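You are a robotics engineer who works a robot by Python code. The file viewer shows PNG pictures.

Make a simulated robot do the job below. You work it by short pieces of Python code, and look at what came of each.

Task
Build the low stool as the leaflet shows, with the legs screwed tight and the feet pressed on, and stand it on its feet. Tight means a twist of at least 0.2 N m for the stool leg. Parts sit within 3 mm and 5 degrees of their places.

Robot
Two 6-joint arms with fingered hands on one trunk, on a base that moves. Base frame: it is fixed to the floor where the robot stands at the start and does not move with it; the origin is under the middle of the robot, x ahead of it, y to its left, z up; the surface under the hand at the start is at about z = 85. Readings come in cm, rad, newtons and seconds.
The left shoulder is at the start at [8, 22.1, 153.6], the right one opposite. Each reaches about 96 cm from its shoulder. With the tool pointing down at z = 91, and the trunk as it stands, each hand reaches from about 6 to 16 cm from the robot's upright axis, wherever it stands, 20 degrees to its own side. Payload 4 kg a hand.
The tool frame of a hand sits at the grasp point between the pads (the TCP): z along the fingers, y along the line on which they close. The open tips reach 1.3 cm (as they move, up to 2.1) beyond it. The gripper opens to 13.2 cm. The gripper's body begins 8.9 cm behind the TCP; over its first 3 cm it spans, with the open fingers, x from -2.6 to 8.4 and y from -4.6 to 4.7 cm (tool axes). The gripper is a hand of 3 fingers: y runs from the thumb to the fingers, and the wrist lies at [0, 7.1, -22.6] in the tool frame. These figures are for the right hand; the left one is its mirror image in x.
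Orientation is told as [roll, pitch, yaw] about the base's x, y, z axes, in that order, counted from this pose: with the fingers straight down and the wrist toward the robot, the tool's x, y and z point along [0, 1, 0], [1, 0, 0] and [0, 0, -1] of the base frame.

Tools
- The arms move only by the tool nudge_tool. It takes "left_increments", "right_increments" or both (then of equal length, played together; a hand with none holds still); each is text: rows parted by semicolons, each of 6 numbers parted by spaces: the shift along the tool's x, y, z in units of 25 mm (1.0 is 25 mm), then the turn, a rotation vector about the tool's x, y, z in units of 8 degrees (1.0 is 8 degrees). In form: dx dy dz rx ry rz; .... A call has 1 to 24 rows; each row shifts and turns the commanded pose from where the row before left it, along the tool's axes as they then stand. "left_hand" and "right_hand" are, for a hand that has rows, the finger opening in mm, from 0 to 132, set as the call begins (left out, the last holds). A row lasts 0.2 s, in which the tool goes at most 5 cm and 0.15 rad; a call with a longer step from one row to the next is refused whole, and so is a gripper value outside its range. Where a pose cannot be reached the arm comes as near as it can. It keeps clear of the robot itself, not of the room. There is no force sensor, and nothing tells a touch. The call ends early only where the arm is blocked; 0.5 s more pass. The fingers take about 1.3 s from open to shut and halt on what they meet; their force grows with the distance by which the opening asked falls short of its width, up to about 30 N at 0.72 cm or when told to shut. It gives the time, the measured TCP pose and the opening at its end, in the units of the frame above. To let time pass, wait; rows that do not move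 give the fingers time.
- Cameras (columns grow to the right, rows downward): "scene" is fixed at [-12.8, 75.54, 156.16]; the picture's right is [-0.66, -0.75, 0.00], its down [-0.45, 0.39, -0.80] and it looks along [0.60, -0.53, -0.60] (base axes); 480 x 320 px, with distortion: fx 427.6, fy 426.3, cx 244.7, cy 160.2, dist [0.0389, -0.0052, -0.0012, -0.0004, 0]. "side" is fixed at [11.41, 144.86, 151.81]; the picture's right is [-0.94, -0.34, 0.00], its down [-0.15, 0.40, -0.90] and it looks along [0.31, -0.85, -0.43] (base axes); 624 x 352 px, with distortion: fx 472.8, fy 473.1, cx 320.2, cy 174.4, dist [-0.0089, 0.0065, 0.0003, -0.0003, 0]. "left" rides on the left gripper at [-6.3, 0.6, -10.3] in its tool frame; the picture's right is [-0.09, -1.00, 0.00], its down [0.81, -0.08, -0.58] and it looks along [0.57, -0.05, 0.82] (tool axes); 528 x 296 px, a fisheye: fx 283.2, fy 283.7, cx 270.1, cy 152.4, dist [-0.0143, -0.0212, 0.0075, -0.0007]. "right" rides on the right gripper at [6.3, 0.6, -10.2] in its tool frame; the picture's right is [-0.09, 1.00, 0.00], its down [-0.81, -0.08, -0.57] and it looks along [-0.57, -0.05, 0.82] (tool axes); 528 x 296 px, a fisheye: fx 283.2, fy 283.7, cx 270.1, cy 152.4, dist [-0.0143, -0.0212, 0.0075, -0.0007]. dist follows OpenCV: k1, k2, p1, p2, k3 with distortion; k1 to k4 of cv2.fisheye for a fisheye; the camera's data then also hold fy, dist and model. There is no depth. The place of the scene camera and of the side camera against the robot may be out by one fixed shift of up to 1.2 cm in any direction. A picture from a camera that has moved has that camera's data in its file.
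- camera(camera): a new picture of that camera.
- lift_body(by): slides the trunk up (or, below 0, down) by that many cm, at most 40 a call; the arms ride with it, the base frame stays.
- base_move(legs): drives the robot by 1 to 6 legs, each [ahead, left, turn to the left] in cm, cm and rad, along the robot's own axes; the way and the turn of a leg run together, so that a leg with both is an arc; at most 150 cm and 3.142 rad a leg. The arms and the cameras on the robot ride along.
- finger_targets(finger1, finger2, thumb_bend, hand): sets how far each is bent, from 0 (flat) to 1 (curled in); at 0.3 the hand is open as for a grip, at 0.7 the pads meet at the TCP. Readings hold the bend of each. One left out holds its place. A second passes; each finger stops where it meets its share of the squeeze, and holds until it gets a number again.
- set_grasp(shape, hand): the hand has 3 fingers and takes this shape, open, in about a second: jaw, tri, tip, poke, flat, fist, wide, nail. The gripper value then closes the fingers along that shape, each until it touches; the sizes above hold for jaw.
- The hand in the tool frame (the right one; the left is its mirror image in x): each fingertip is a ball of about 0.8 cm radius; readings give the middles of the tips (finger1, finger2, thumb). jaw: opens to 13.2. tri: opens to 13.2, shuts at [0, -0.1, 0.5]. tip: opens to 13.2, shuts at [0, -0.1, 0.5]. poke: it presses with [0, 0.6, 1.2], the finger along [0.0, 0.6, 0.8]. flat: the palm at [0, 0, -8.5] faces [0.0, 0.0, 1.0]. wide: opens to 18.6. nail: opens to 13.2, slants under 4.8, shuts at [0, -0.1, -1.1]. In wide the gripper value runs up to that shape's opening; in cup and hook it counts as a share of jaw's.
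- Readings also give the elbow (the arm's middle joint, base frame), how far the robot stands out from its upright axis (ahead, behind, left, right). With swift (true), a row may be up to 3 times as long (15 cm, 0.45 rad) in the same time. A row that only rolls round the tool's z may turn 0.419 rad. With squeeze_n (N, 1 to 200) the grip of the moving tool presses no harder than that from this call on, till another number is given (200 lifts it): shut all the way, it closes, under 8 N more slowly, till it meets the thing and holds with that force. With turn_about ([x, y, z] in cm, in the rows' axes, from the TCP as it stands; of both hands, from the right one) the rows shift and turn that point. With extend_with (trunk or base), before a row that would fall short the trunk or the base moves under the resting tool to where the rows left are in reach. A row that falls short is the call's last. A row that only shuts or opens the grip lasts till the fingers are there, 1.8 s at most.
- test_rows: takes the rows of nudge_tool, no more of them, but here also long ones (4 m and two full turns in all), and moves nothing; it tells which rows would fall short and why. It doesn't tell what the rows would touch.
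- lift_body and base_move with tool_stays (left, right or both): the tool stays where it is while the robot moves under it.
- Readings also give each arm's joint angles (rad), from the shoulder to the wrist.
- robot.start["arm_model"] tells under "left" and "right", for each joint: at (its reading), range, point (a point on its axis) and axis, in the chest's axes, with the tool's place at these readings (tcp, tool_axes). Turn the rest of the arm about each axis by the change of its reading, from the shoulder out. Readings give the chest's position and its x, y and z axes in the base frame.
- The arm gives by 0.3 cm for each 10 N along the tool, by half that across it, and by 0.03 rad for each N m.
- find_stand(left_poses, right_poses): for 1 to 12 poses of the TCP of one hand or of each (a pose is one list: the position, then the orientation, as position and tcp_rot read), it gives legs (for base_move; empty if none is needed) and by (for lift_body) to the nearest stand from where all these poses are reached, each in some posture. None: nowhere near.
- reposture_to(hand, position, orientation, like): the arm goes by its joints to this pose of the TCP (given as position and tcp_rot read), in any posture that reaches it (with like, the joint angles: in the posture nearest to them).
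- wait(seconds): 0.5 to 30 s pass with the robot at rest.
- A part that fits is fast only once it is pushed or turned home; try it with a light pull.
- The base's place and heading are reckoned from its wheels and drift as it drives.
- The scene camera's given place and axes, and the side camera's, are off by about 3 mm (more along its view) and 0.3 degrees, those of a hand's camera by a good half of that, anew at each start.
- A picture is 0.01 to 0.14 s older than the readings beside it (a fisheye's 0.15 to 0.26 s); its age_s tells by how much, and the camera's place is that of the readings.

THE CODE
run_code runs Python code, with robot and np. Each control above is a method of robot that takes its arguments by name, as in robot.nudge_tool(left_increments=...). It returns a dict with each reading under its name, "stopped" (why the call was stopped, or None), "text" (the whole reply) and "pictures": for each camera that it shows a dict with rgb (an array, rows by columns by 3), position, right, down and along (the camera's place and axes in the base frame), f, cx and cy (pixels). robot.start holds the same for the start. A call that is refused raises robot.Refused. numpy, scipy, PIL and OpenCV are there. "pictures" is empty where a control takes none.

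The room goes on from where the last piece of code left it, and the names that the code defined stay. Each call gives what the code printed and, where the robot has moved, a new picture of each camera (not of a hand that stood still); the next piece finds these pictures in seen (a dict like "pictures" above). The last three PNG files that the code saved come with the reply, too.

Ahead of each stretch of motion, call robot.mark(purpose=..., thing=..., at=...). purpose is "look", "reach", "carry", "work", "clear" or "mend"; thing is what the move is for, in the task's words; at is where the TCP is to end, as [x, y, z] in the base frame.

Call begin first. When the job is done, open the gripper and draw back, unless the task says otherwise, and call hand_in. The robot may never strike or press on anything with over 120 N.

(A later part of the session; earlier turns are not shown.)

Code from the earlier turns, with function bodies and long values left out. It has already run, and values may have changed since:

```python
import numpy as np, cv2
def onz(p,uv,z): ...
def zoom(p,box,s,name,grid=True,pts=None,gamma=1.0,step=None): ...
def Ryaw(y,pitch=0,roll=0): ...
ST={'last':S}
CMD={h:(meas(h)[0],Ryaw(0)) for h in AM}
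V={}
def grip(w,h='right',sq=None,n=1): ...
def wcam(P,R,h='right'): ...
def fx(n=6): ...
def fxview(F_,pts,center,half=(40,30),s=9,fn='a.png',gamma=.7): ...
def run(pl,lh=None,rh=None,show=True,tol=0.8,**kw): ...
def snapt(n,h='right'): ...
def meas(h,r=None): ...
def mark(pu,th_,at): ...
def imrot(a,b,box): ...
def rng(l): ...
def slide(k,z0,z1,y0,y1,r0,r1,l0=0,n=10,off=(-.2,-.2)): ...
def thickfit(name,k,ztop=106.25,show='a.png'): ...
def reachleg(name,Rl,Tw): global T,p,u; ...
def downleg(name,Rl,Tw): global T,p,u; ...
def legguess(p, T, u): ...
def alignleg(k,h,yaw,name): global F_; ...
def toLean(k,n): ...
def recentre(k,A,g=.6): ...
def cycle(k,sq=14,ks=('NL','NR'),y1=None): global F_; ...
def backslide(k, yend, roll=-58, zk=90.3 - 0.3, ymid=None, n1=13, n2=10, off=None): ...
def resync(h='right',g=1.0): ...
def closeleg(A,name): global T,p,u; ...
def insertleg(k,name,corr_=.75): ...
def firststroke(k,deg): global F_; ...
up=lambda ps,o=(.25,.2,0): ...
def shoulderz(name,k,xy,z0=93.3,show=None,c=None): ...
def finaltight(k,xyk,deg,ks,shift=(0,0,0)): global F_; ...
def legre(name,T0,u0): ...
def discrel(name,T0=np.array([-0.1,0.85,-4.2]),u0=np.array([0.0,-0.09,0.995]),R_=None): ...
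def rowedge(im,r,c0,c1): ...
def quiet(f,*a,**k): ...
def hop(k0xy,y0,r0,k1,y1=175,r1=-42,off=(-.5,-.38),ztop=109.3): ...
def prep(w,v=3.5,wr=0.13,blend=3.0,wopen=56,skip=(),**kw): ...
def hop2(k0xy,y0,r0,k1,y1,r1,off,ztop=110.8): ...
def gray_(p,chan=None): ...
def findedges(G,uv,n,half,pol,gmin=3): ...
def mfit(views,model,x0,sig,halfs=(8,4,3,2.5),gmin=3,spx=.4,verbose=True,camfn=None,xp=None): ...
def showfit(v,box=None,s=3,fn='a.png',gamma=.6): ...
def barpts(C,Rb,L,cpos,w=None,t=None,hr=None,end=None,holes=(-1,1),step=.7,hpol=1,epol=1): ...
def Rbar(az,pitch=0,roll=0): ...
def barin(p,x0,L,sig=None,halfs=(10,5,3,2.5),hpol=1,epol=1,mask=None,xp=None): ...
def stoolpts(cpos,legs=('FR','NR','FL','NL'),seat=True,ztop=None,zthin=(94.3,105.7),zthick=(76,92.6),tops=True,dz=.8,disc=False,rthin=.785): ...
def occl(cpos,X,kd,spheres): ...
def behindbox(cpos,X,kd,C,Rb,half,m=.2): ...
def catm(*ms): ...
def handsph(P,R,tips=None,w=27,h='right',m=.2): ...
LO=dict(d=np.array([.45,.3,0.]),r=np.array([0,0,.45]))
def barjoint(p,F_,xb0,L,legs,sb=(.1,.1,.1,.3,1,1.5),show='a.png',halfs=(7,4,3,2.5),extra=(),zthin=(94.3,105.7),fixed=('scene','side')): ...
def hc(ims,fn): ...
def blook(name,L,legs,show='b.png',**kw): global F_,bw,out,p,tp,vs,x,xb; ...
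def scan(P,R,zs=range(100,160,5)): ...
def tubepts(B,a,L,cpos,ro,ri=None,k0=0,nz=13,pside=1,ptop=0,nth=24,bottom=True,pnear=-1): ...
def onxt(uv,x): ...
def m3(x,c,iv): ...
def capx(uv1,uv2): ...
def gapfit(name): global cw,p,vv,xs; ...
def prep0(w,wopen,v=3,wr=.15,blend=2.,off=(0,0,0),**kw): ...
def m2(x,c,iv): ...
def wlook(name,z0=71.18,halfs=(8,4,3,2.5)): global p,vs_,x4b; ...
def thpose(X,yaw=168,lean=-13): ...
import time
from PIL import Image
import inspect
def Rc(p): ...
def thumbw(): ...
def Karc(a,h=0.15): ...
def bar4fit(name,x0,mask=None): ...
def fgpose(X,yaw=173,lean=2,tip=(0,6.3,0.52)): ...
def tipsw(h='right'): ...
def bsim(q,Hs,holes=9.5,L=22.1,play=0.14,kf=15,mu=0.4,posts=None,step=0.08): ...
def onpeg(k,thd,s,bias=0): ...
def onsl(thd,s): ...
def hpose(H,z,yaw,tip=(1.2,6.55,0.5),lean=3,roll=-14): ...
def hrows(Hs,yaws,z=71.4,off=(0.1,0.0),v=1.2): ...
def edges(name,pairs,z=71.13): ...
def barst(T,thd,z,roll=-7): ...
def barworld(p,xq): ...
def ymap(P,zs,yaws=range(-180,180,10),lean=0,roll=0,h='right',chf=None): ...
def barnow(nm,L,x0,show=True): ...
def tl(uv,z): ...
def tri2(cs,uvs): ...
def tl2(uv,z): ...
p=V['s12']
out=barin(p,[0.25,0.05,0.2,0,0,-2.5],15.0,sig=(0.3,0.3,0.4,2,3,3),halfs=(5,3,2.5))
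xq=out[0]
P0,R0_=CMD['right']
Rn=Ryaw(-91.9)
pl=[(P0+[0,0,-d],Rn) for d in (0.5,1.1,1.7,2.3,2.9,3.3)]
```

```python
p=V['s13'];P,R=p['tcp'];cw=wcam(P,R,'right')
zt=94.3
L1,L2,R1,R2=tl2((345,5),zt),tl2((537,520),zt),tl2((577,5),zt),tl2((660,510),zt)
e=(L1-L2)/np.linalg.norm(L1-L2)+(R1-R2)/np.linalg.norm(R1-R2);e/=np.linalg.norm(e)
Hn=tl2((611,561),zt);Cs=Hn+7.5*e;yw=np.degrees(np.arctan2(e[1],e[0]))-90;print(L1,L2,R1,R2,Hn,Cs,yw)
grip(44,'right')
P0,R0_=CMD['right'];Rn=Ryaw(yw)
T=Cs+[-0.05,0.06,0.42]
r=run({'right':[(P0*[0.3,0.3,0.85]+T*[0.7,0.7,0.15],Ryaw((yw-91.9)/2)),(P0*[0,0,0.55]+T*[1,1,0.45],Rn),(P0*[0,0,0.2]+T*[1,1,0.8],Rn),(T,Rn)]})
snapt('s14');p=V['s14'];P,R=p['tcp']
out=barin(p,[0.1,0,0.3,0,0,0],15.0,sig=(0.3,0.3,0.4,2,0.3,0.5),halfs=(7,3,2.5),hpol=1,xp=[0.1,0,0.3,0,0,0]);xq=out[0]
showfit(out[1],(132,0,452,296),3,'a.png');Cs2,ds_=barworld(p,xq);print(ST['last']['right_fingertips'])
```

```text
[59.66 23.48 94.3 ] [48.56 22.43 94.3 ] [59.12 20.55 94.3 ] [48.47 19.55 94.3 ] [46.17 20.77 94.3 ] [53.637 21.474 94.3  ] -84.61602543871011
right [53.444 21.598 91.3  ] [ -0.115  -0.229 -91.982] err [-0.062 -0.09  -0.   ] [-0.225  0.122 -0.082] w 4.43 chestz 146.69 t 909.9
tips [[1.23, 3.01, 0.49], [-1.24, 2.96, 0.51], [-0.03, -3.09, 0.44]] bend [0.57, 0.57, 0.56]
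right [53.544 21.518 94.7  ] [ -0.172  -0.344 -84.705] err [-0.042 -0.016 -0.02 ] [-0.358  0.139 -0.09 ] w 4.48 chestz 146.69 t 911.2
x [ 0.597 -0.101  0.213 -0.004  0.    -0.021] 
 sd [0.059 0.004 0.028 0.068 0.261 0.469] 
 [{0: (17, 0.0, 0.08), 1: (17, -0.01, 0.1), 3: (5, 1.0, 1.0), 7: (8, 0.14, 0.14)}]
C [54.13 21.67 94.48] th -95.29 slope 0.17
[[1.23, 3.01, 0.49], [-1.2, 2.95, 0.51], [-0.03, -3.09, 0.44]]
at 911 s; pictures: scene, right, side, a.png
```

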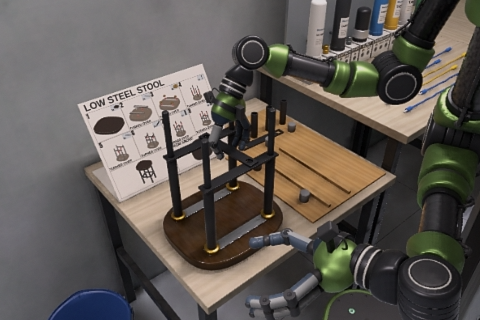

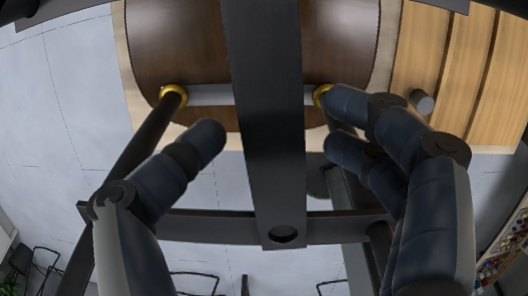

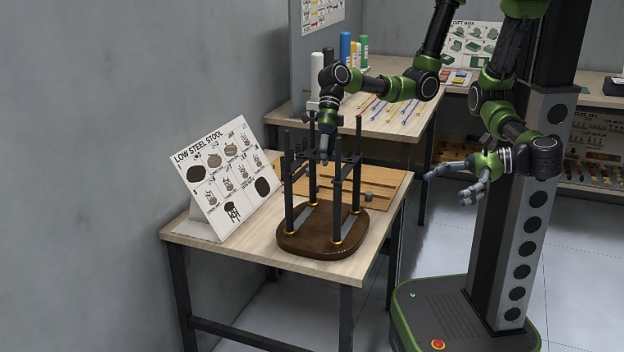

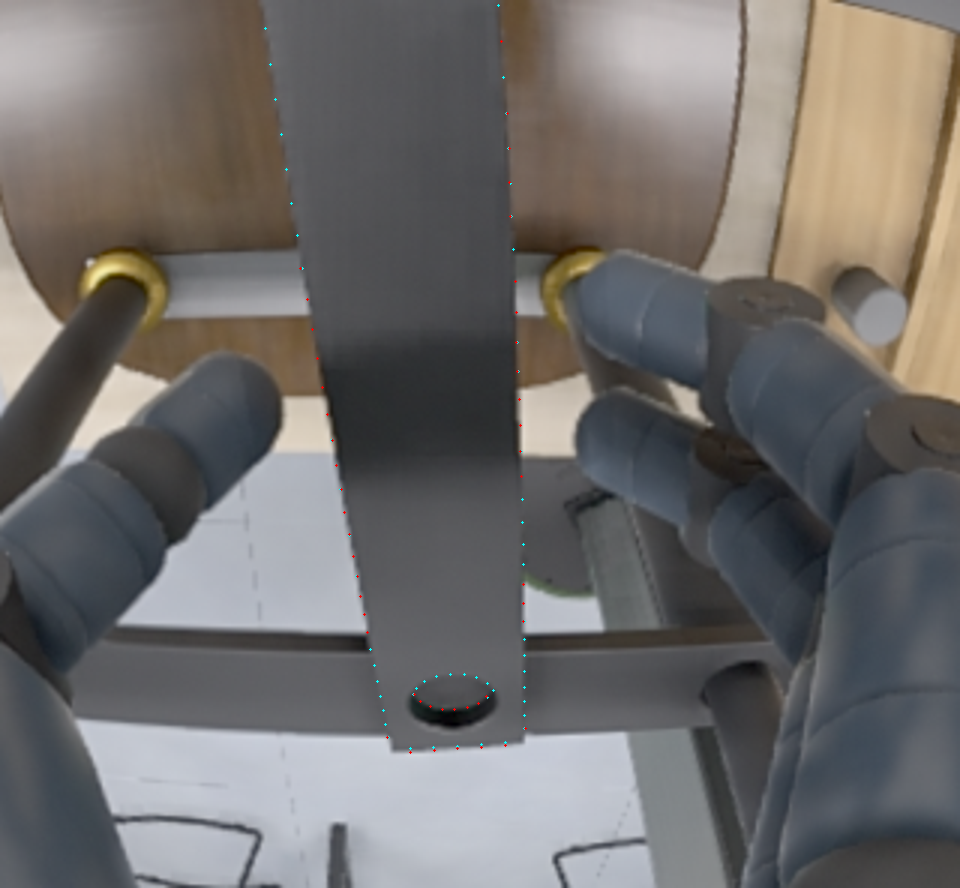

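```python
def edgepts(p,segs,half=4):
    # refine image edges along given rough segments; returns list of arrays of subpixel points
    from scipy.ndimage import map_coordinates as mc2, gaussian_filter1d as g1
    g=np.asarray(p['rgb'],float).mean(2);outp=[]
    for a,b,pol in segs:
        a=np.array(a,float);b=np.array(b,float);t=(b-a)/np.linalg.norm(b-a);n=np.array([-t[1],t[0]]);pts=[]
        for s in np.linspace(0,1,9):
            c=a+(b-a)*s;ks=np.arange(-half,half+.01,0.25)
            pr=np.mean([mc2(g,[(c[1]+ks*n[1]+j*t[1]),(c[0]+ks*n[0]+j*t[0])],order=1,mode='nearest') for j in (-1,0,1)],0)
            d=np.abs(g1(pr,2,order=1));i=np.argmax(d[3:-3])+3
            w_=d[i-3:i+4];pts.append(c+n*(ks[i-3:i+4]*w_).sum()/w_.sum())
        outp.append(np.array(pts))
    return outp
for nm in ('s8','s11','s14'): zoom(V[nm],(0,0,528,296),2,'/tmp/%s.png'%nm,grid=False,gamma=0.6)
im=Image.new('RGB',(1056,1184));im.paste(Image.open('/tmp/s11.png'),(0,0));im.paste(Image.open('/tmp/s14.png'),(0,592));im.save('a.png')
```

```text
at 911 s; pictures: s11.png, s14.png, a.png
```

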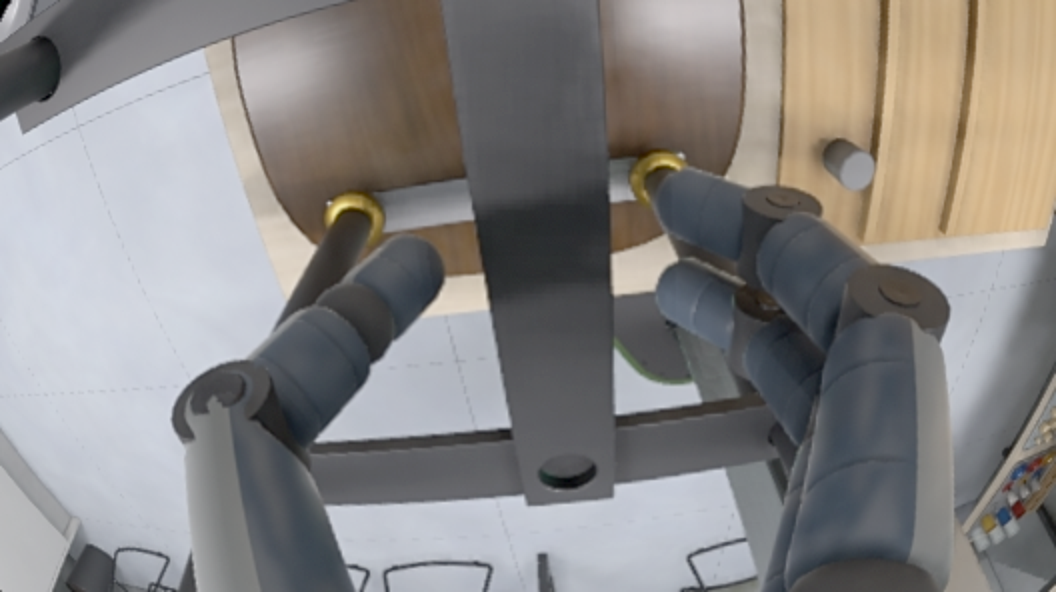

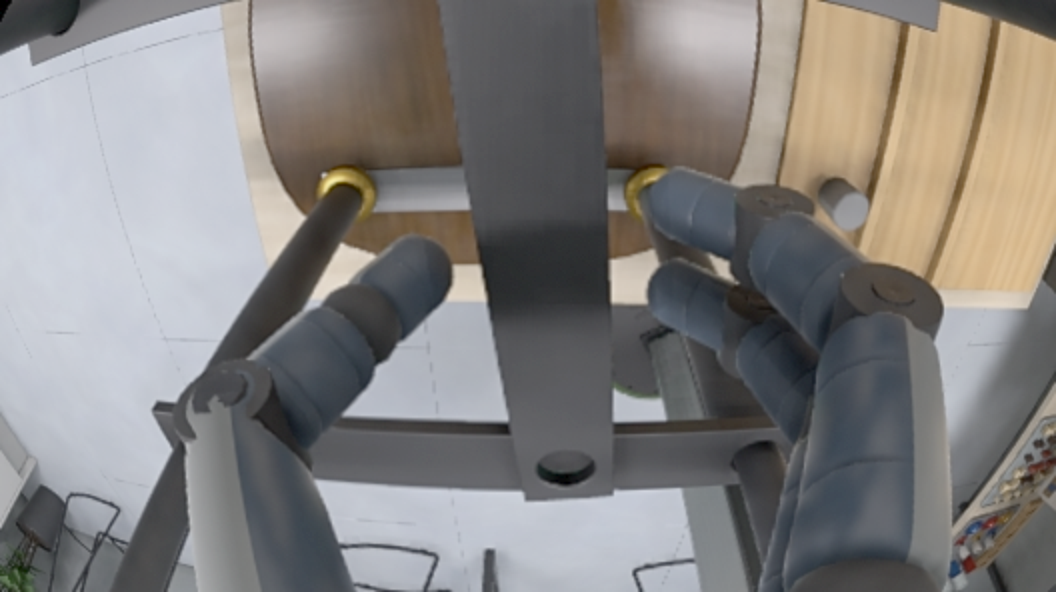

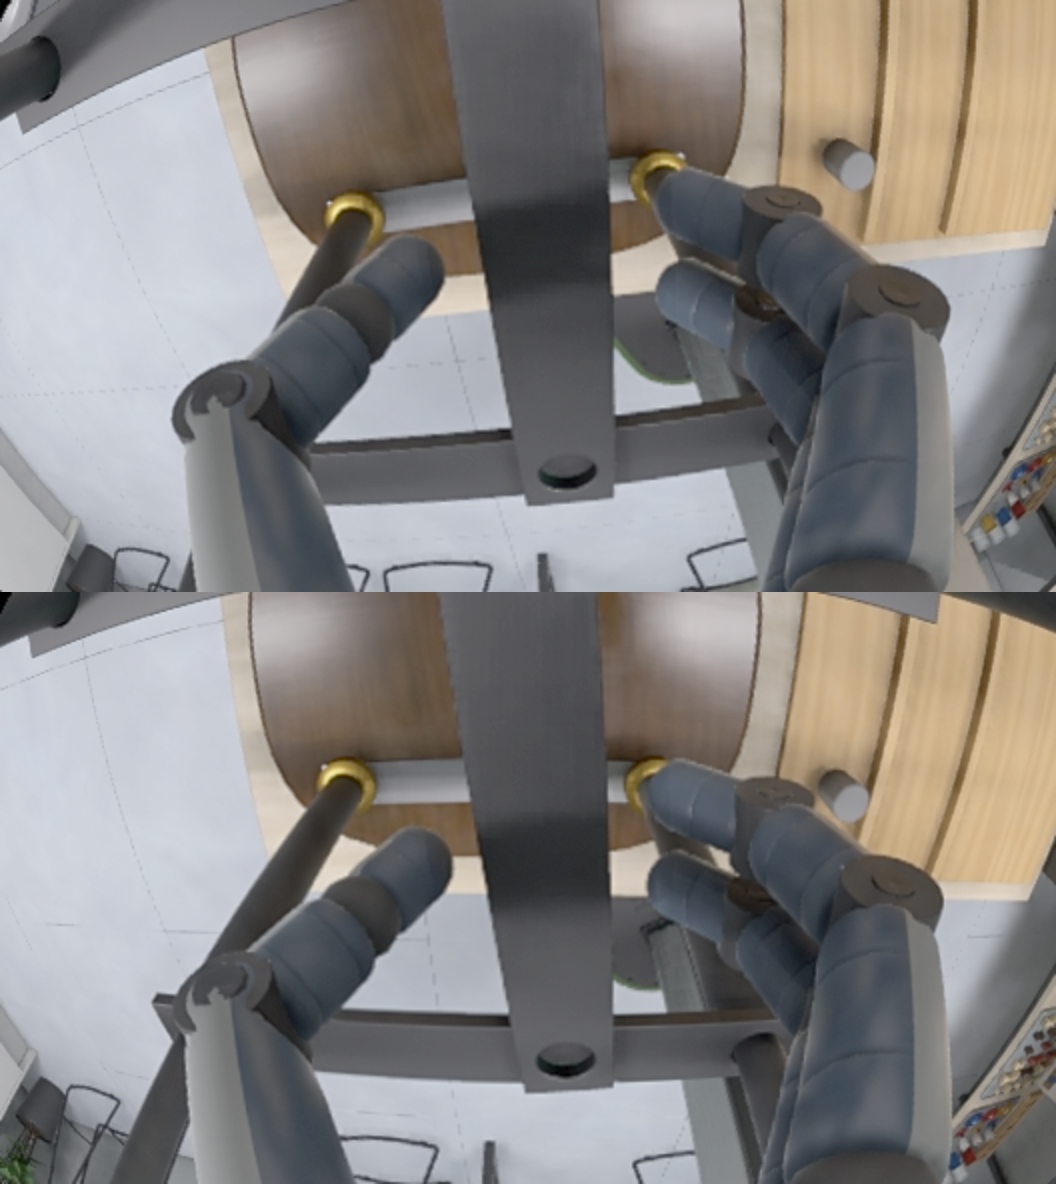

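```python
def hgt(nm,far,near):
    p=V[nm];P,R=p['tcp'];cw=wcam(P,R,'right')
    E=edgepts(p,[(np.array(a)/2,np.array(b)/2,0) for a,b in far+near],half=3)
    F1=np.vstack(E[:len(far)]);N1=np.vstack(E[len(far):])
    res=[]
    for z in (93.7,94.1):
        Xf=np.array([onz(cw,u,z) for u in F1]);Xn=np.array([onz(cw,u,z) for u in N1])
        A=np.r_[np.c_[np.ones(len(Xf)),np.zeros(len(Xf)),Xf[:,1]-24],np.c_[np.zeros(len(Xn)),np.ones(len(Xn)),Xn[:,1]-24]]
        c,rs,_,_=np.linalg.lstsq(A,np.r_[Xf[:,0],Xn[:,0]],rcond=None);res.append(c[0]-c[1])
    z=93.7+0.4*(15-res[0])/(res[1]-res[0])
    print(nm,'long bar top at %.2f'%z,'short bar top in tool %.2f'%(P[2]-z-0.48),'rms',np.sqrt(rs/len(A)).round(3),c.round(2))
hgt('s11',[((90,100),(200,49)),((240,35),(330,5))],[((335,505),(515,497)),((625,484),(715,468))])
hgt('s14',[((60,54),(150,23)),((830,4),(925,26))],[((330,480),(515,490)),((620,488),(680,486))])
p=V['s14'];cw=wcam(*p['tcp'],'right')
for z in (93.7,93.9,94.1): print(z,np.linalg.norm(onz(cw,np.array((32,65))/2,z)-onz(cw,np.array((938,30))/2,z)).round(2))
```

```text
s11 long bar top at 93.79 short bar top in tool 0.21 rms [0.019] [59.8  45.22  0.01]
s14 long bar top at 93.99 short bar top in tool 0.23 rms [0.03] [59.72 44.87  0.01]
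93.7 22.87
93.9 22.47
94.1 22.06
at 911 s; pictures: none, as the robot has not moved
```

```python
P0,R0_=CMD['right'];R=meas('right')[1]
r=run({'right':[(P0+R@np.array([0.35,-0.08,-0.16]),R0_)]})
snapt('s15');p=V['s15'];P,R=p['tcp']
out=barin(p,[0.25,0,0.35,0,0,0],15.0,sig=(0.3,0.3,0.4,2,0.3,0.5),halfs=(7,3,2.5),hpol=1,xp=[0.25,0,0.35,0,0,0]);xq=out[0]
zoom(p,(0,0,528,296),2,'a.png',grid=False,gamma=0.6)
```

```text
right [53.834 21.519 94.77 ] [ -0.172  -0.344 -84.82 ] err [-0.094 -0.128 -0.108] [-0.358  0.14  -0.204] w 4.48 chestz 146.69 t 912.2
x [ 0.36  -0.006  0.492 -0.018  0.013 -0.01 ] 
 sd [0.061 0.004 0.03  0.074 0.265 0.471] 
 [{0: (17, -0.04, 0.13), 1: (18, -0.0, 0.2), 3: (5, 0.83, 0.83), 7: (7, 0.11, 0.11)}]
at 912 s; pictures: scene, side, a.png
```

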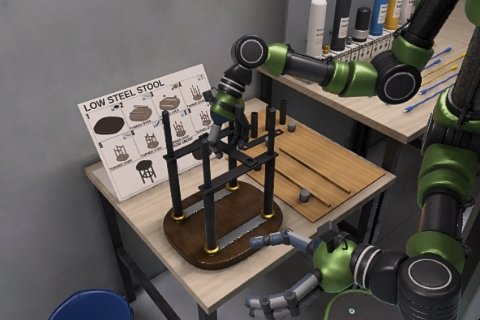

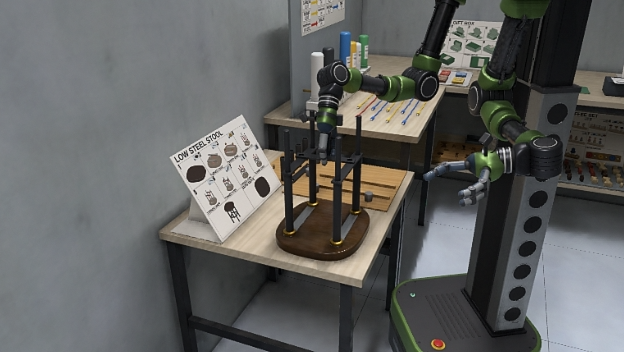

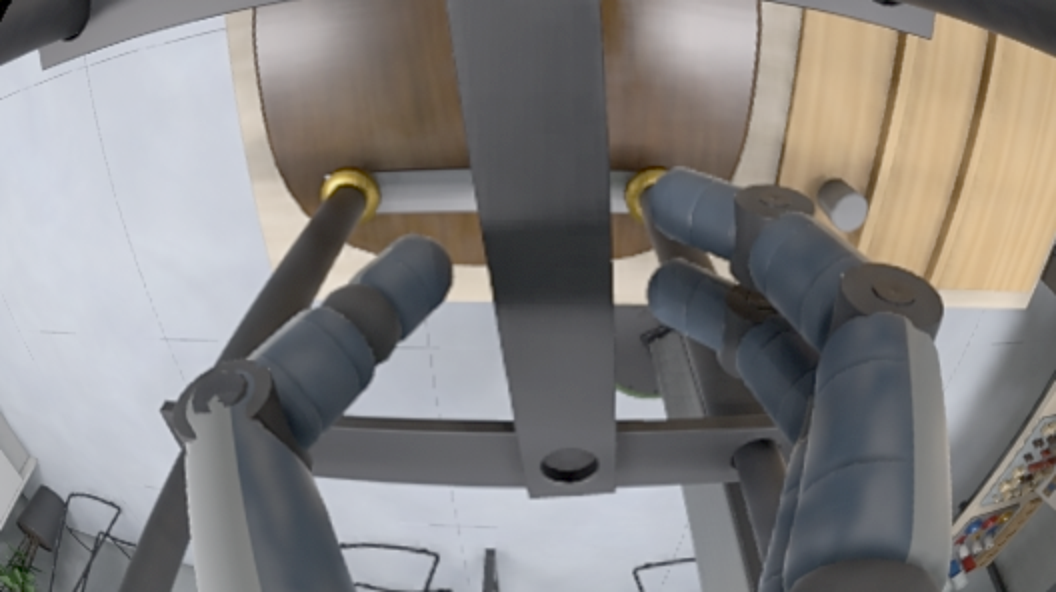

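```python
time.sleep(0.8)
snapt('s16');p=V['s16'];P,R=p['tcp'];print(P,p['age_s'],V['s15']['age_s'],V['s14']['age_s'])
out=barin(p,[0.3,0,0.45,0,0,0],15.0,sig=(0.3,0.3,0.4,2,0.3,0.5),halfs=(7,3,2.5),hpol=1,xp=[0.3,0,0.45,0,0,0]);xq=out[0]
for nm in ('s15','s16'):
    hgt(nm,[((70,59),(160,28)),((830,12),(925,35))],[((330,478),(515,488)),((620,486),(680,484))])
print(np.abs(V['s15']['rgb'].astype(int)-V['s16']['rgb'].astype(int)).mean())
```

```text
[53.834 21.519 94.77 ] 0.156 0.156 0.173
x [ 0.353 -0.006  0.495 -0.038 -0.     0.005] 
 sd [0.062 0.004 0.03  0.074 0.266 0.471] 
 [{0: (17, -0.05, 0.12), 1: (17, -0.01, 0.17), 3: (5, 0.83, 0.83), 7: (7, 0.11, 0.11)}]
s15 long bar top at 93.77 short bar top in tool 0.52 rms [0.029] [59.78 45.22  0.01]
s16 long bar top at 93.77 short bar top in tool 0.52 rms [0.029] [59.78 45.22  0.01]
1.2441944785694785
at 912 s; pictures: none, as the robot has not moved
```

```python
zoom(V['s12'],(0,0,528,296),2,'a.png',grid=False,gamma=0.6)
hgt('s12',[((90,100),(200,49)),((240,35),(330,5))],[((395,503),(515,497)),((650,481),(710,469))])
hgt('s11',[((90,100),(200,49)),((240,35),(330,5))],[((395,503),(515,497)),((650,481),(710,469))])
```

```text
s12 long bar top at 93.85 short bar top in tool 0.12 rms [0.022] [59.8  45.15  0.01]
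s11 long bar top at 93.78 short bar top in tool 0.22 rms [0.021] [59.8  45.23  0.01]
at 912 s; pictures: a.png
```

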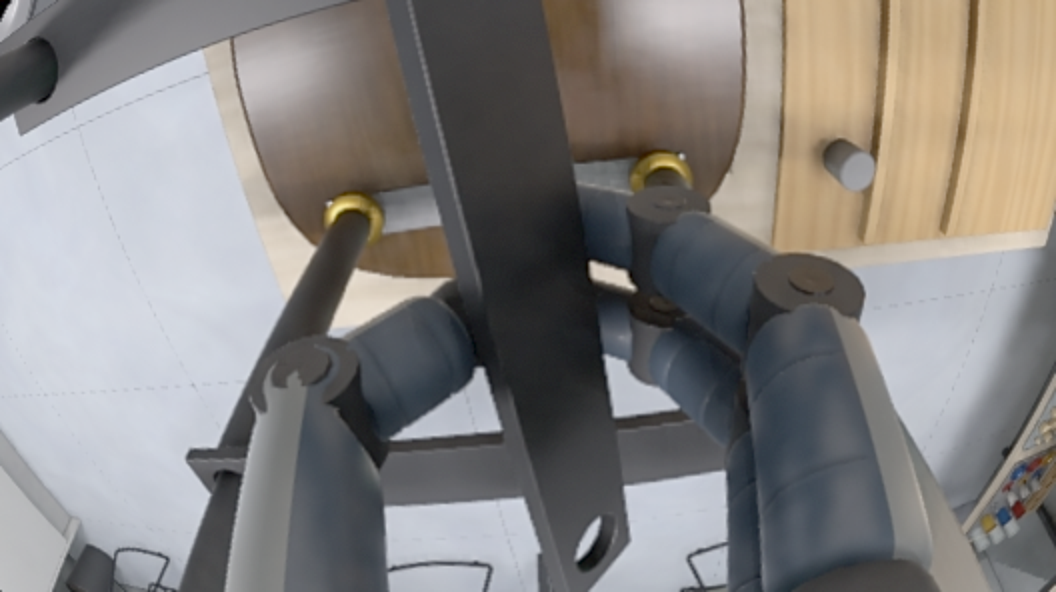

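```python
P0,R0_=CMD['right']
r=run({'right':[(P0+np.array([0,0,-0.18]),R0_),(P0+np.array([0,0,-0.18]),R0_)]})
snapt('s17');p=V['s17'];P,R=p['tcp']
out=barin(p,[0.3,0,0.35,0,0,0],15.0,sig=(0.3,0.3,0.4,2,0.3,0.5),halfs=(7,3,2.5),hpol=1,xp=[0.3,0,0.35,0,0,0]);xq=out[0]
hgt('s17',[((70,58),(160,27)),((830,10),(925,33))],[((330,480),(515,490)),((620,488),(680,486))])
```

```text
right [53.774 21.628 94.58 ] [ -0.172  -0.344 -84.705] err [-0.154 -0.018 -0.118] [-0.358  0.139 -0.09 ] w 4.48 chestz 146.69 t 912.8
x [ 0.235  0.057  0.286 -0.098 -0.041 -0.088] 
 sd [0.064 0.004 0.03  0.073 0.263 0.472] 
 [{0: (18, -0.03, 0.14), 1: (19, -0.07, 0.23), 3: (5, 0.97, 0.97), 7: (7, 0.17, 0.17)}]
s17 long bar top at 93.80 short bar top in tool 0.30 rms [0.031] [59.68 45.08  0.01]
at 913 s; pictures: scene, side
```

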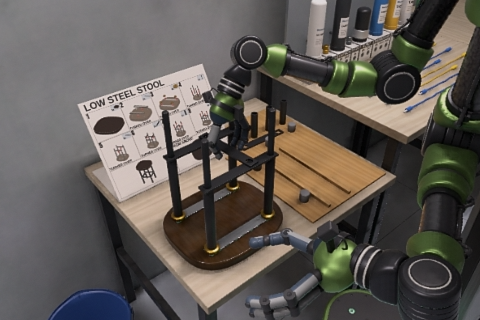

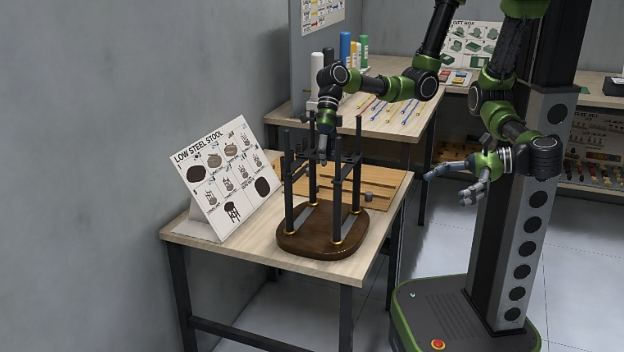

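```python
grip(0,'right',sq=7)
snapt('s18');p=V['s18'];P,R=p['tcp']
out=barin(p,[0.25,0.05,0.3,0,0,0],15.0,sig=(0.3,0.3,0.4,2,2,3),halfs=(7,3,2.5),hpol=1);xq=out[0]
showfit(out[1],(132,0,452,296),3,'a.png')
```

```text
right [53.855 21.439 94.48 ] [ -0.172  -0.344 -84.82 ] err [-0.074 -0.208 -0.218] [-0.358  0.14  -0.204] w 2.59 chestz 146.69 t 914.3
tips [[1.21, 1.93, 0.43], [-1.23, 2.08, 0.58], [0.01, -2.01, 0.31]] bend [0.63, 0.62, 0.62]
x [ 0.162  0.04   0.149 -0.005 -0.433 -1.272] 
 sd [0.108 0.007 0.038 0.08  0.542 1.24 ] 
 [{0: (13, -0.08, 0.16), 1: (10, -0.05, 0.21), 3: (5, 0.92, 0.92), 7: (7, 0.12, 0.12)}]
at 914 s; pictures: scene, right, side, a.png
```

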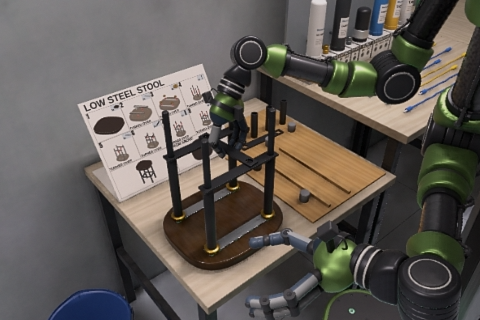

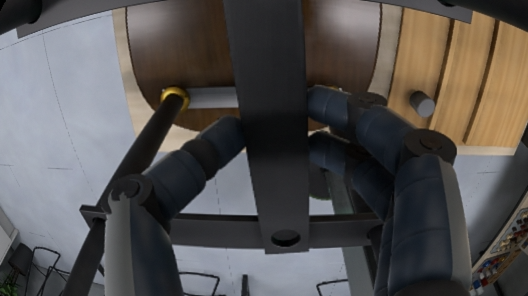

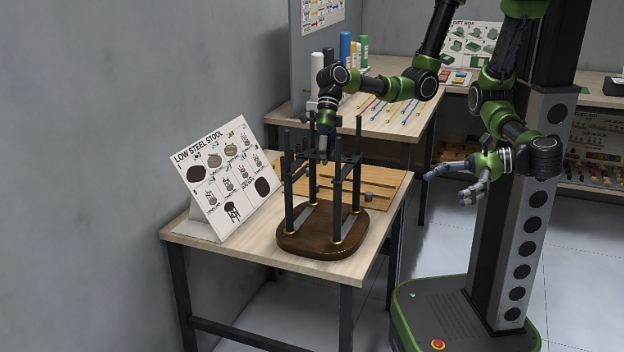

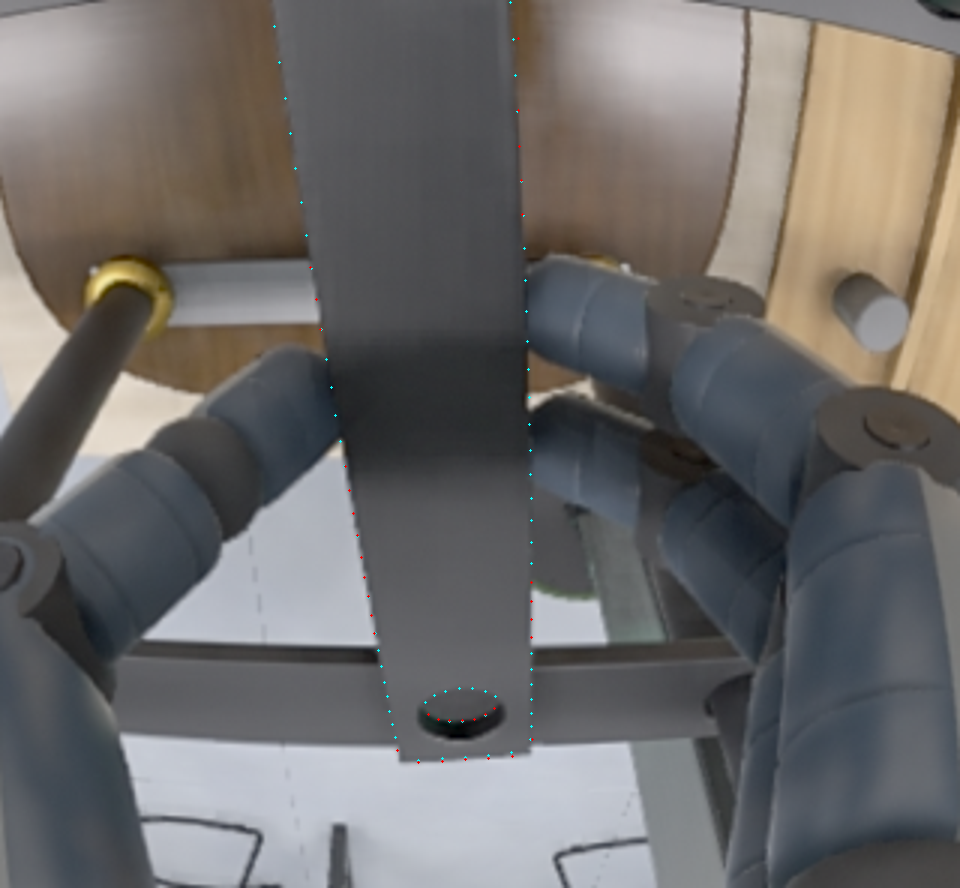

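```python
mark('carry','first short bar',[53.75,14.45,96.5])
P0,R0_=CMD['right']
r=run({'right':[(P0+[0,0,0.4],R0_),(P0+[0,0,1.2],R0_),(P0+[0,0,2.0],R0_)]},squeeze_n=11)
snapt('s19');p=V['s19'];P,R=p['tcp']
out=barin(p,[0.2,0.05,0.2,0,0,-1],15.0,sig=(0.3,0.3,0.4,2,2,3),halfs=(7,3,2.5),hpol=1);xq=out[0]
showfit(out[1],(132,0,452,296),3,'a.png');print(ST['last']['right_fingertips'])
```

```text
right [53.825 21.469 96.69 ] [ -0.172  -0.344 -84.82 ] err [-0.104 -0.178 -0.008] [-0.358  0.14  -0.204] w 2.52 chestz 146.69 t 915.4
x [ 0.228  0.066  0.167  0.109  1.48  -1.734] 
 sd [0.052 0.006 0.035 0.055 0.312 0.913] 
 [{0: (15, -0.03, 0.05), 1: (11, -0.05, 0.21), 3: (5, 1.0, 1.0), 6: (7, -0.03, 0.11), 7: (7, 0.08, 0.09)}]
[[1.21, 1.93, 0.43], [-1.21, 2.0, 0.47], [0.05, -1.99, 0.37]]
at 915 s; pictures: scene, right, side, a.png
```

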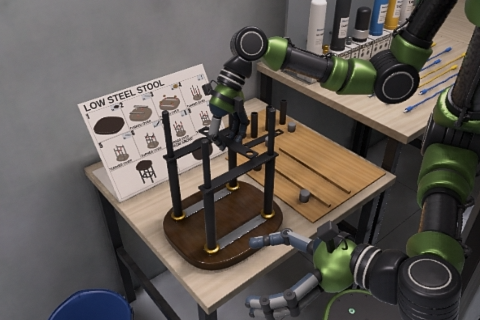

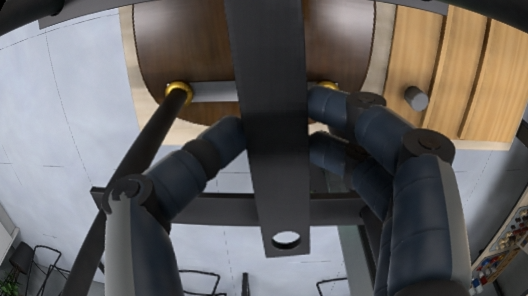

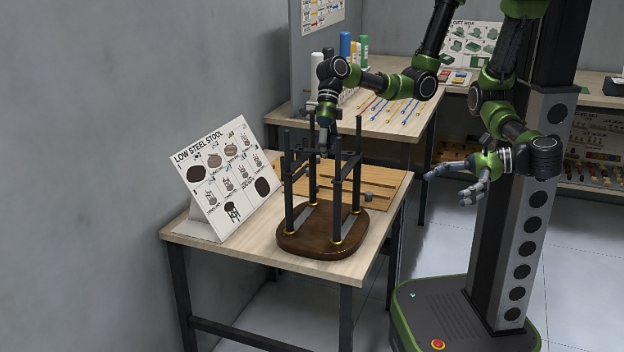

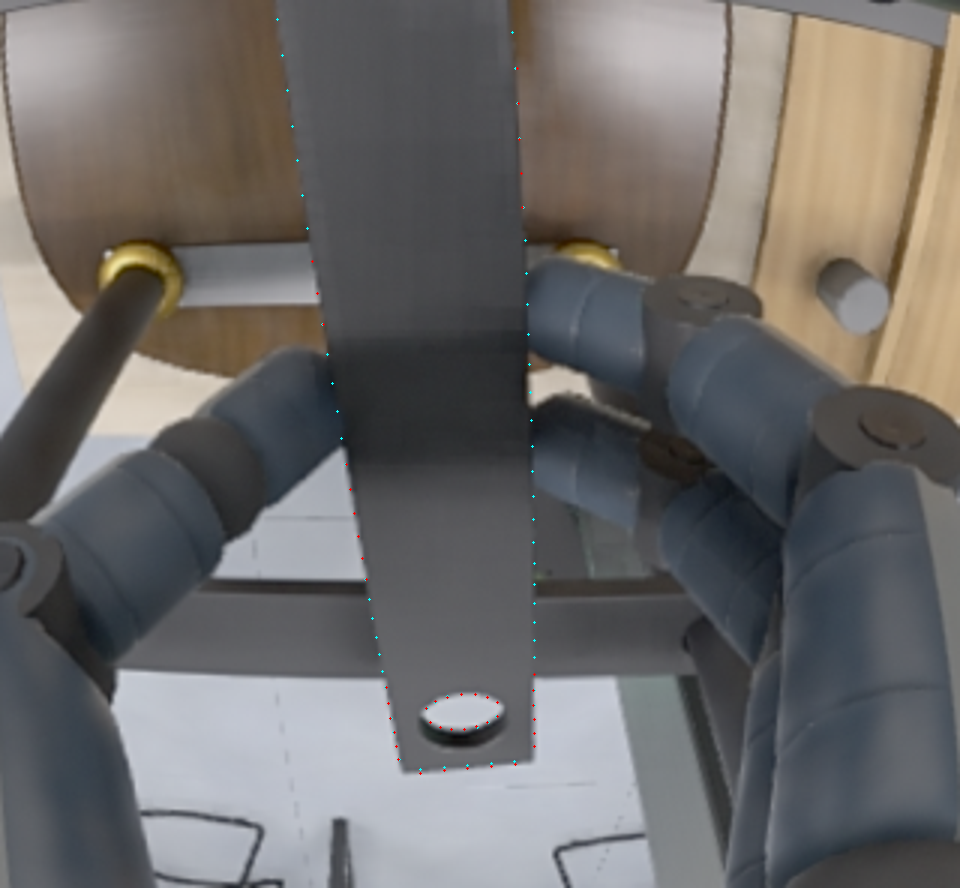

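```python
xb=xq.copy()
tgt=np.array([53.5,33.5,108.2]);Rn=Ryaw(-90.8,0,1.5)
mark('carry','first short bar',[53.6,33.5,96.5])
w=[(np.array([53.7,24,103]),Ryaw(-88,0,1)),(np.array([53.6,27,108.6]),Rn),(tgt+[0,-1,0.5],Rn),(tgt,Rn)]
pl=prep0(w,28,v=1.7,wr=0.08,blend=2.0)
r=run({'right':pl+[pl[-1]]})
out=blook('s20',15.0,['FL','NL'])
```

```text
rows 12
clear: []
right n 12 min margin 0.31 maxstep 0.06 bad [] qend [-0.535  0.555  0.     1.54   0.302 -1.46   2.692]
 arm: []
right [ 53.534  33.268 108.05 ] [  1.375  -0.172 -90.95 ] err [ 0.034 -0.232 -0.15 ] [-0.17   0.128 -0.15 ] w 2.49 chestz 146.61 t 918.5
bar in tool [ 0.15  0.04  0.2   0.07  1.6  -0.45] true-read [ 0.6   1.04  0.89 -0.15  0.17  1.05] sd [0.05 0.05 0.05 0.05 0.06 0.14] fx [-0.3  -0.12 -0.25  0.02]
hole underside - leg top {'FL': [0.06, 0.57, 1.89], 'NL': [0.06, 0.47, 1.99]} bar pitch 0.4 roll -0.1
at 918 s; pictures: scene, right, side, b.png
```

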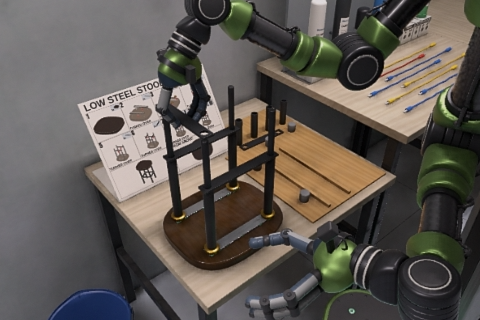

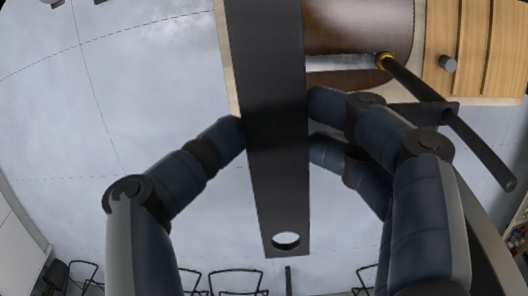

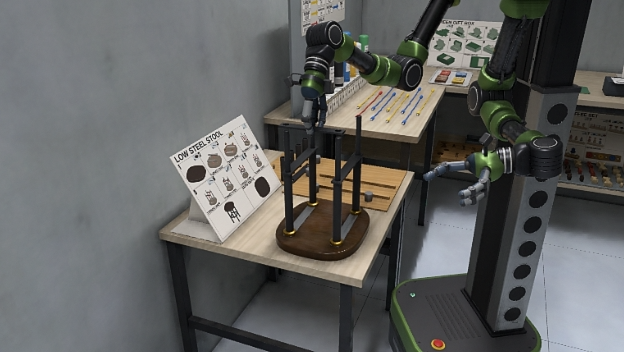

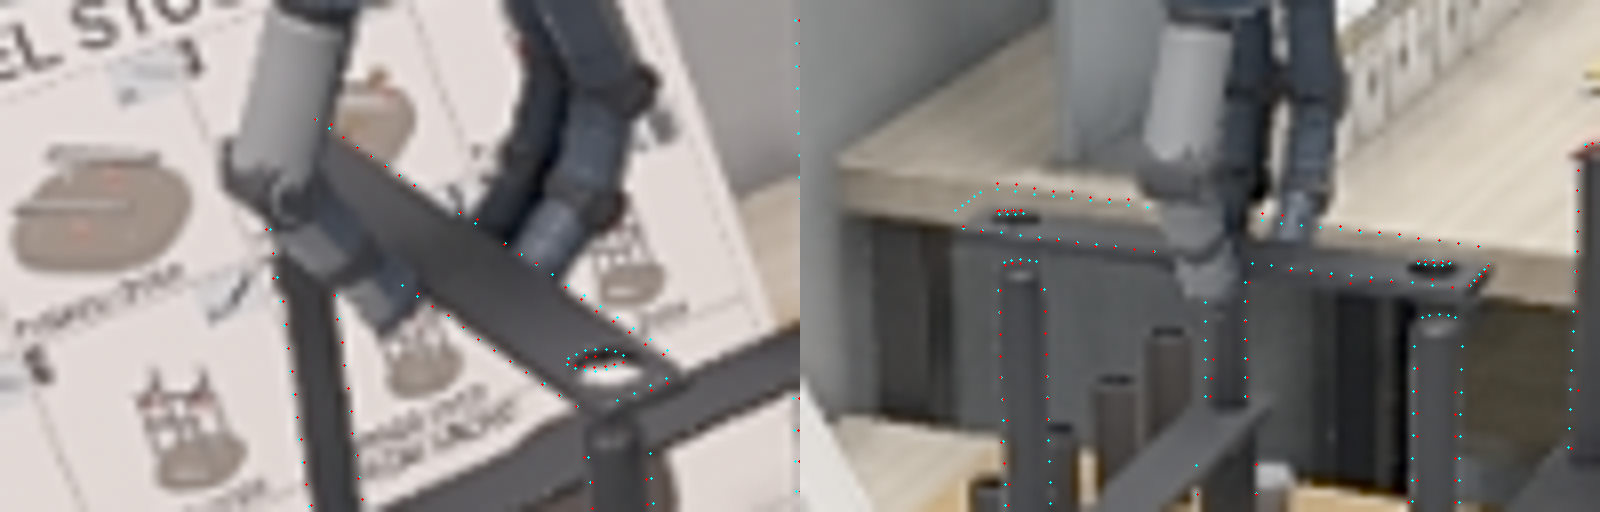

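```python
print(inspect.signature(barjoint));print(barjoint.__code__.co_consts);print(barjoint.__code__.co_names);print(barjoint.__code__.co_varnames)
print(type(out),len(out),[type(o) for o in out])
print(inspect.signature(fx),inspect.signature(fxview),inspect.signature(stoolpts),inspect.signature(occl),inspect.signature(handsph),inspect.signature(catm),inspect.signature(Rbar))
```

```text
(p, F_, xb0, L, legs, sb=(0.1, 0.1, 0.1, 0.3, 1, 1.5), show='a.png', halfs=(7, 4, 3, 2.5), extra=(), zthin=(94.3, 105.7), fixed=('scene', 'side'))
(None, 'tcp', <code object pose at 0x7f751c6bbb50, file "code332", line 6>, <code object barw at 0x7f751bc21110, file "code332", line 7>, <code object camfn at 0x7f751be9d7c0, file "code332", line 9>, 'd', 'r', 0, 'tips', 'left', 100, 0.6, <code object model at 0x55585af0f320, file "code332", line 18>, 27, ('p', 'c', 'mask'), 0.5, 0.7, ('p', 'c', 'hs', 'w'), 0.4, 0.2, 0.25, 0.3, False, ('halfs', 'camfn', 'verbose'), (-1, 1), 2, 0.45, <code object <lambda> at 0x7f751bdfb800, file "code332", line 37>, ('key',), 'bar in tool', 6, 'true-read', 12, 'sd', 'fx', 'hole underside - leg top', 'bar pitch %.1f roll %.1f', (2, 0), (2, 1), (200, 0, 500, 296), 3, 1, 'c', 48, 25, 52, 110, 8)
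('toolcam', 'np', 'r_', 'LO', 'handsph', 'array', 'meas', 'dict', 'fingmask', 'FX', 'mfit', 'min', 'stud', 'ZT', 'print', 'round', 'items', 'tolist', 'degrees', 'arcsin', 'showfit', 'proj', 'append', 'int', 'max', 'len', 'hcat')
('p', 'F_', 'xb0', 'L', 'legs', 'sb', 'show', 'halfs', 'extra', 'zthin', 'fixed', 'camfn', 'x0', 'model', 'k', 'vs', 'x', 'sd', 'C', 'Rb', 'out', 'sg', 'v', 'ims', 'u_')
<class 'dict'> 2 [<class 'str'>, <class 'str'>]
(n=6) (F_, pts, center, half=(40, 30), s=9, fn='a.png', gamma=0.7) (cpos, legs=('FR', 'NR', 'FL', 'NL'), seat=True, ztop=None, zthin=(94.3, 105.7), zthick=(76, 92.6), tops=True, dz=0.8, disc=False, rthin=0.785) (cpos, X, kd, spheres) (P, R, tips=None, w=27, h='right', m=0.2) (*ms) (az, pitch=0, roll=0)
at 918 s; pictures: none, as the robot has not moved
```

```python
print(LO)
F_=fx()
p=V['s20']
xq=quiet(barin,p,list(xb),15.0)[0] if False else xb
o1=barjoint(p,F_,xb,15.0,['FL','NL'],halfs=(3,2,2),show='a.png')
o2=barjoint(p,F_,xb,15.0,['FL','NL'],halfs=(5,3,2.5),fixed=('scene',),show='c.png')
```

```text
{'d': array([0.57 , 0.805, 0.751]), 'r': array([0.  , 0.  , 0.45])}
bar in tool [ 0.15  0.04  0.21  0.08  1.64 -0.62] true-read [ 0.67  1.08  0.92 -0.19  0.2   0.97] sd [0.05 0.05 0.05 0.05 0.06 0.15] fx [-0.3  -0.11 -0.25  0.  ]
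hole underside - leg top {'FL': [0.12, 0.61, 1.91], 'NL': [0.12, 0.53, 2.03]} bar pitch 0.5 roll -0.3
bar in tool [ 0.19  0.03  0.25  0.16  2.18 -1.77] true-read [ 0.84  0.82  0.61 -0.1   0.22  0.16] sd [0.06 0.07 0.08 0.05 0.06 0.22] fx [-0.3  -0.08  0.    0.  ]
hole underside - leg top {'FL': [0.33, 0.25, 1.48], 'NL': [0.33, 0.37, 1.75]} bar pitch 1.0 roll -1.5
at 918 s; pictures: c.png
```

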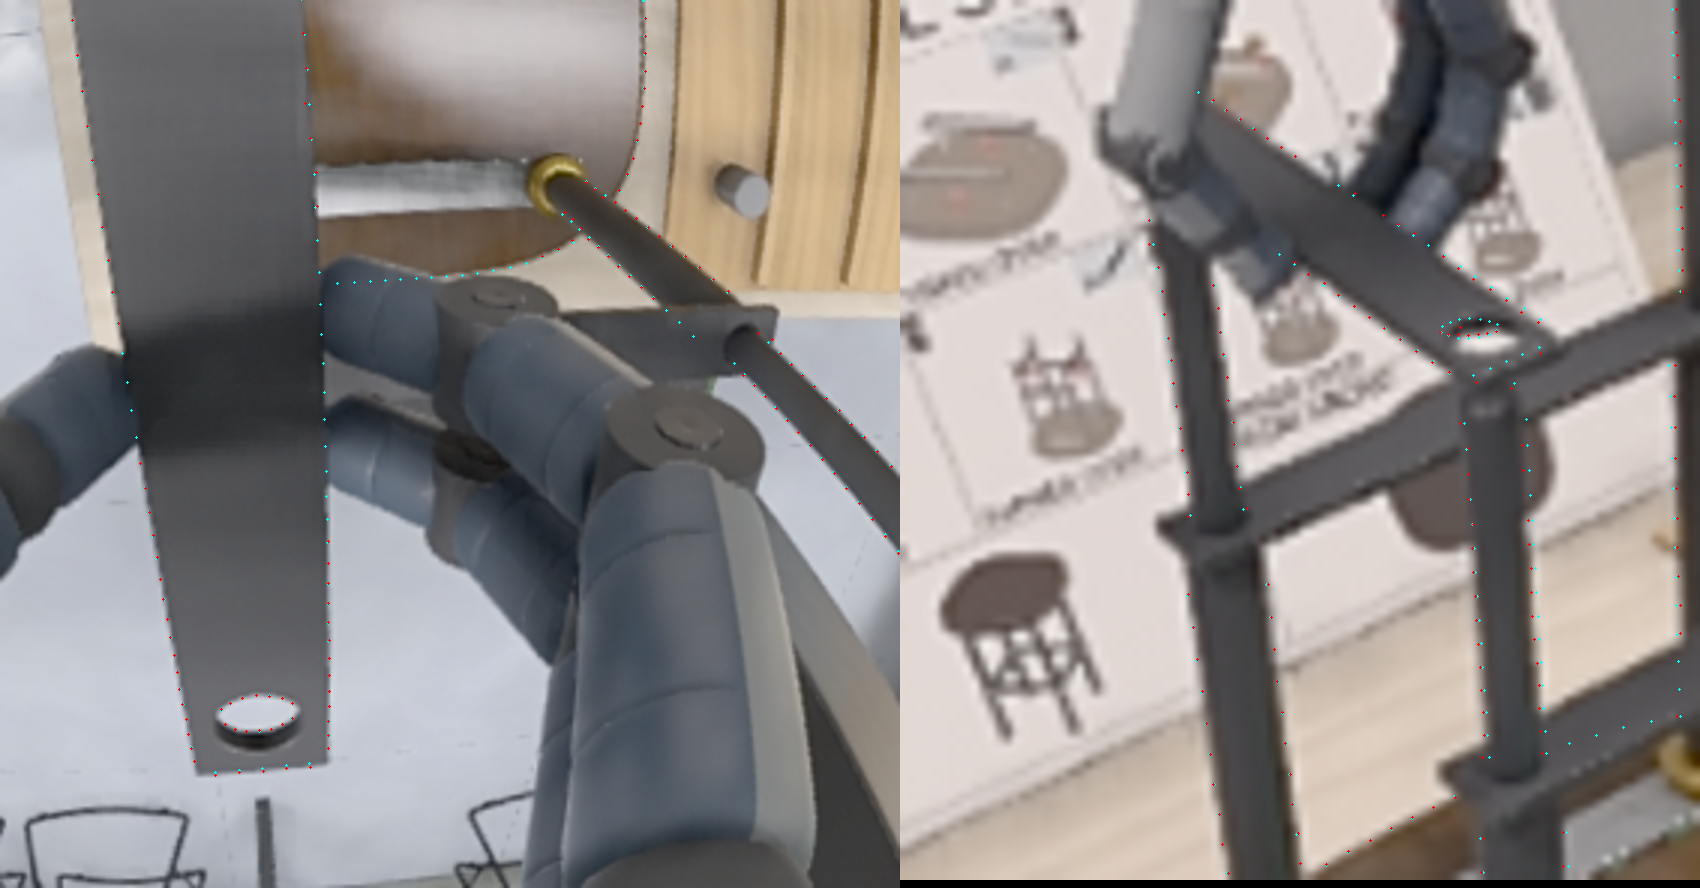

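```python
LO['d']=np.array([0.5,0.15,0.12])
o1=barjoint(p,F_,xb,15.0,['FL','NL'],halfs=(3,2.5,2),show='a.png')
LO['d']=np.array([0.5,0.15,0.12])
out=blook('s21',15.0,['FL','NL'],halfs=(3,2.5,2))
```

```text
bar in tool [ 0.22  0.04  0.2   0.11  1.99 -2.17] true-read [ 0.64  0.43  0.13  0.05  0.09 -0.01] sd [0.04 0.04 0.03 0.04 0.06 0.14] fx [-0.3  -0.09 -0.25  0.01]
hole underside - leg top {'FL': [0.16, -0.16, 1.1], 'NL': [0.16, 0.01, 1.28]} bar pitch 0.7 roll -2.0
bar in tool [ 0.22  0.04  0.2   0.11  1.99 -2.16] true-read [ 0.63  0.43  0.13  0.05  0.08 -0.01] sd [0.04 0.04 0.03 0.04 0.06 0.14] fx [-0.3  -0.09 -0.25  0.01]
hole underside - leg top {'FL': [0.15, -0.16, 1.1], 'NL': [0.16, 0.01, 1.28]} bar pitch 0.7 roll -2.0
at 918 s; pictures: b.png
```

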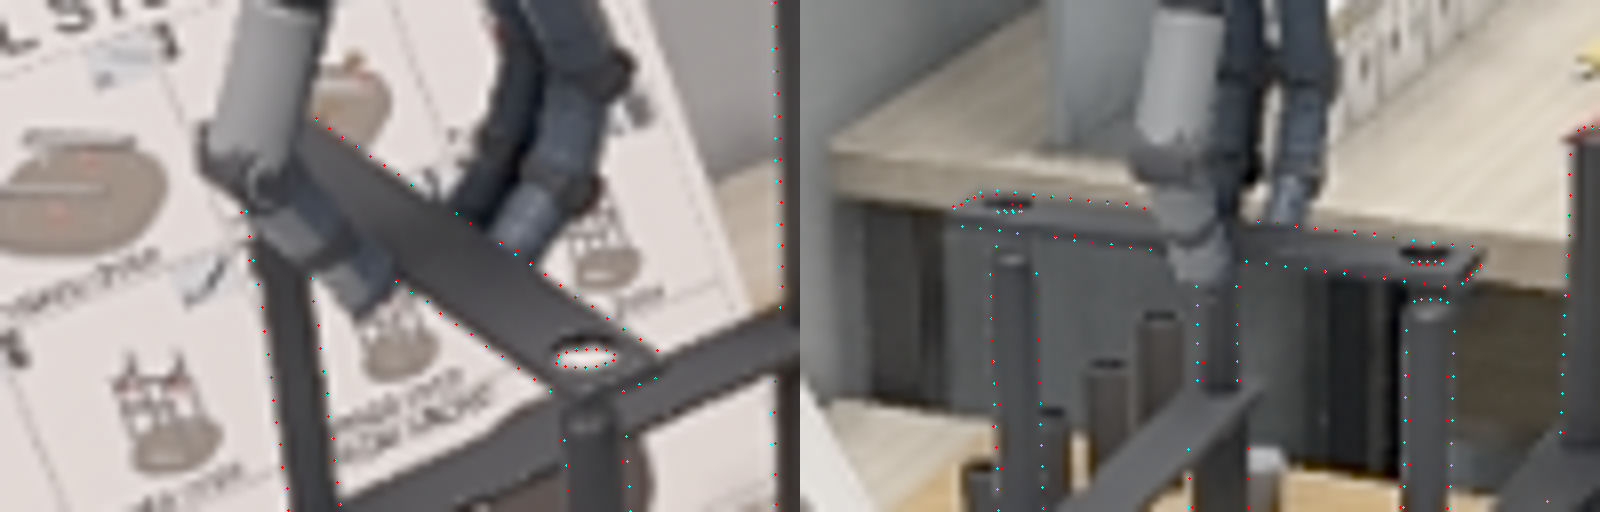

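```python
P0,R0_=CMD['right'];Rn=Ryaw(-90.3,0,1.9)
T=P0+[-0.16,0.08,-0.72]
r=run({'right':[((P0+T)/2,Rn),(T,Rn),(T,Rn)]})
out=blook('s22',15.0,['FL','NL'],halfs=(3,2.5,2))
```

```text
right [ 53.392  33.717 107.23 ] [  2.063  -0.286 -90.435] err [ 0.052  0.137 -0.25 ] [-0.288 -0.161 -0.134] w 2.49 chestz 146.61 t 919.2
bar in tool [ 0.22  0.03  0.23  0.15  2.21 -1.2 ] true-read [ 0.73  0.17  0.34  0.09  0.14 -0.06] sd [0.04 0.04 0.03 0.05 0.06 0.13] fx [-0.3  -0.09 -0.24  0.  ]
hole underside - leg top {'FL': [0.12, 0.09, 0.51], 'NL': [0.12, 0.13, 0.59]} bar pitch 0.3 roll -1.0
at 919 s; pictures: scene, right, side, b.png
```

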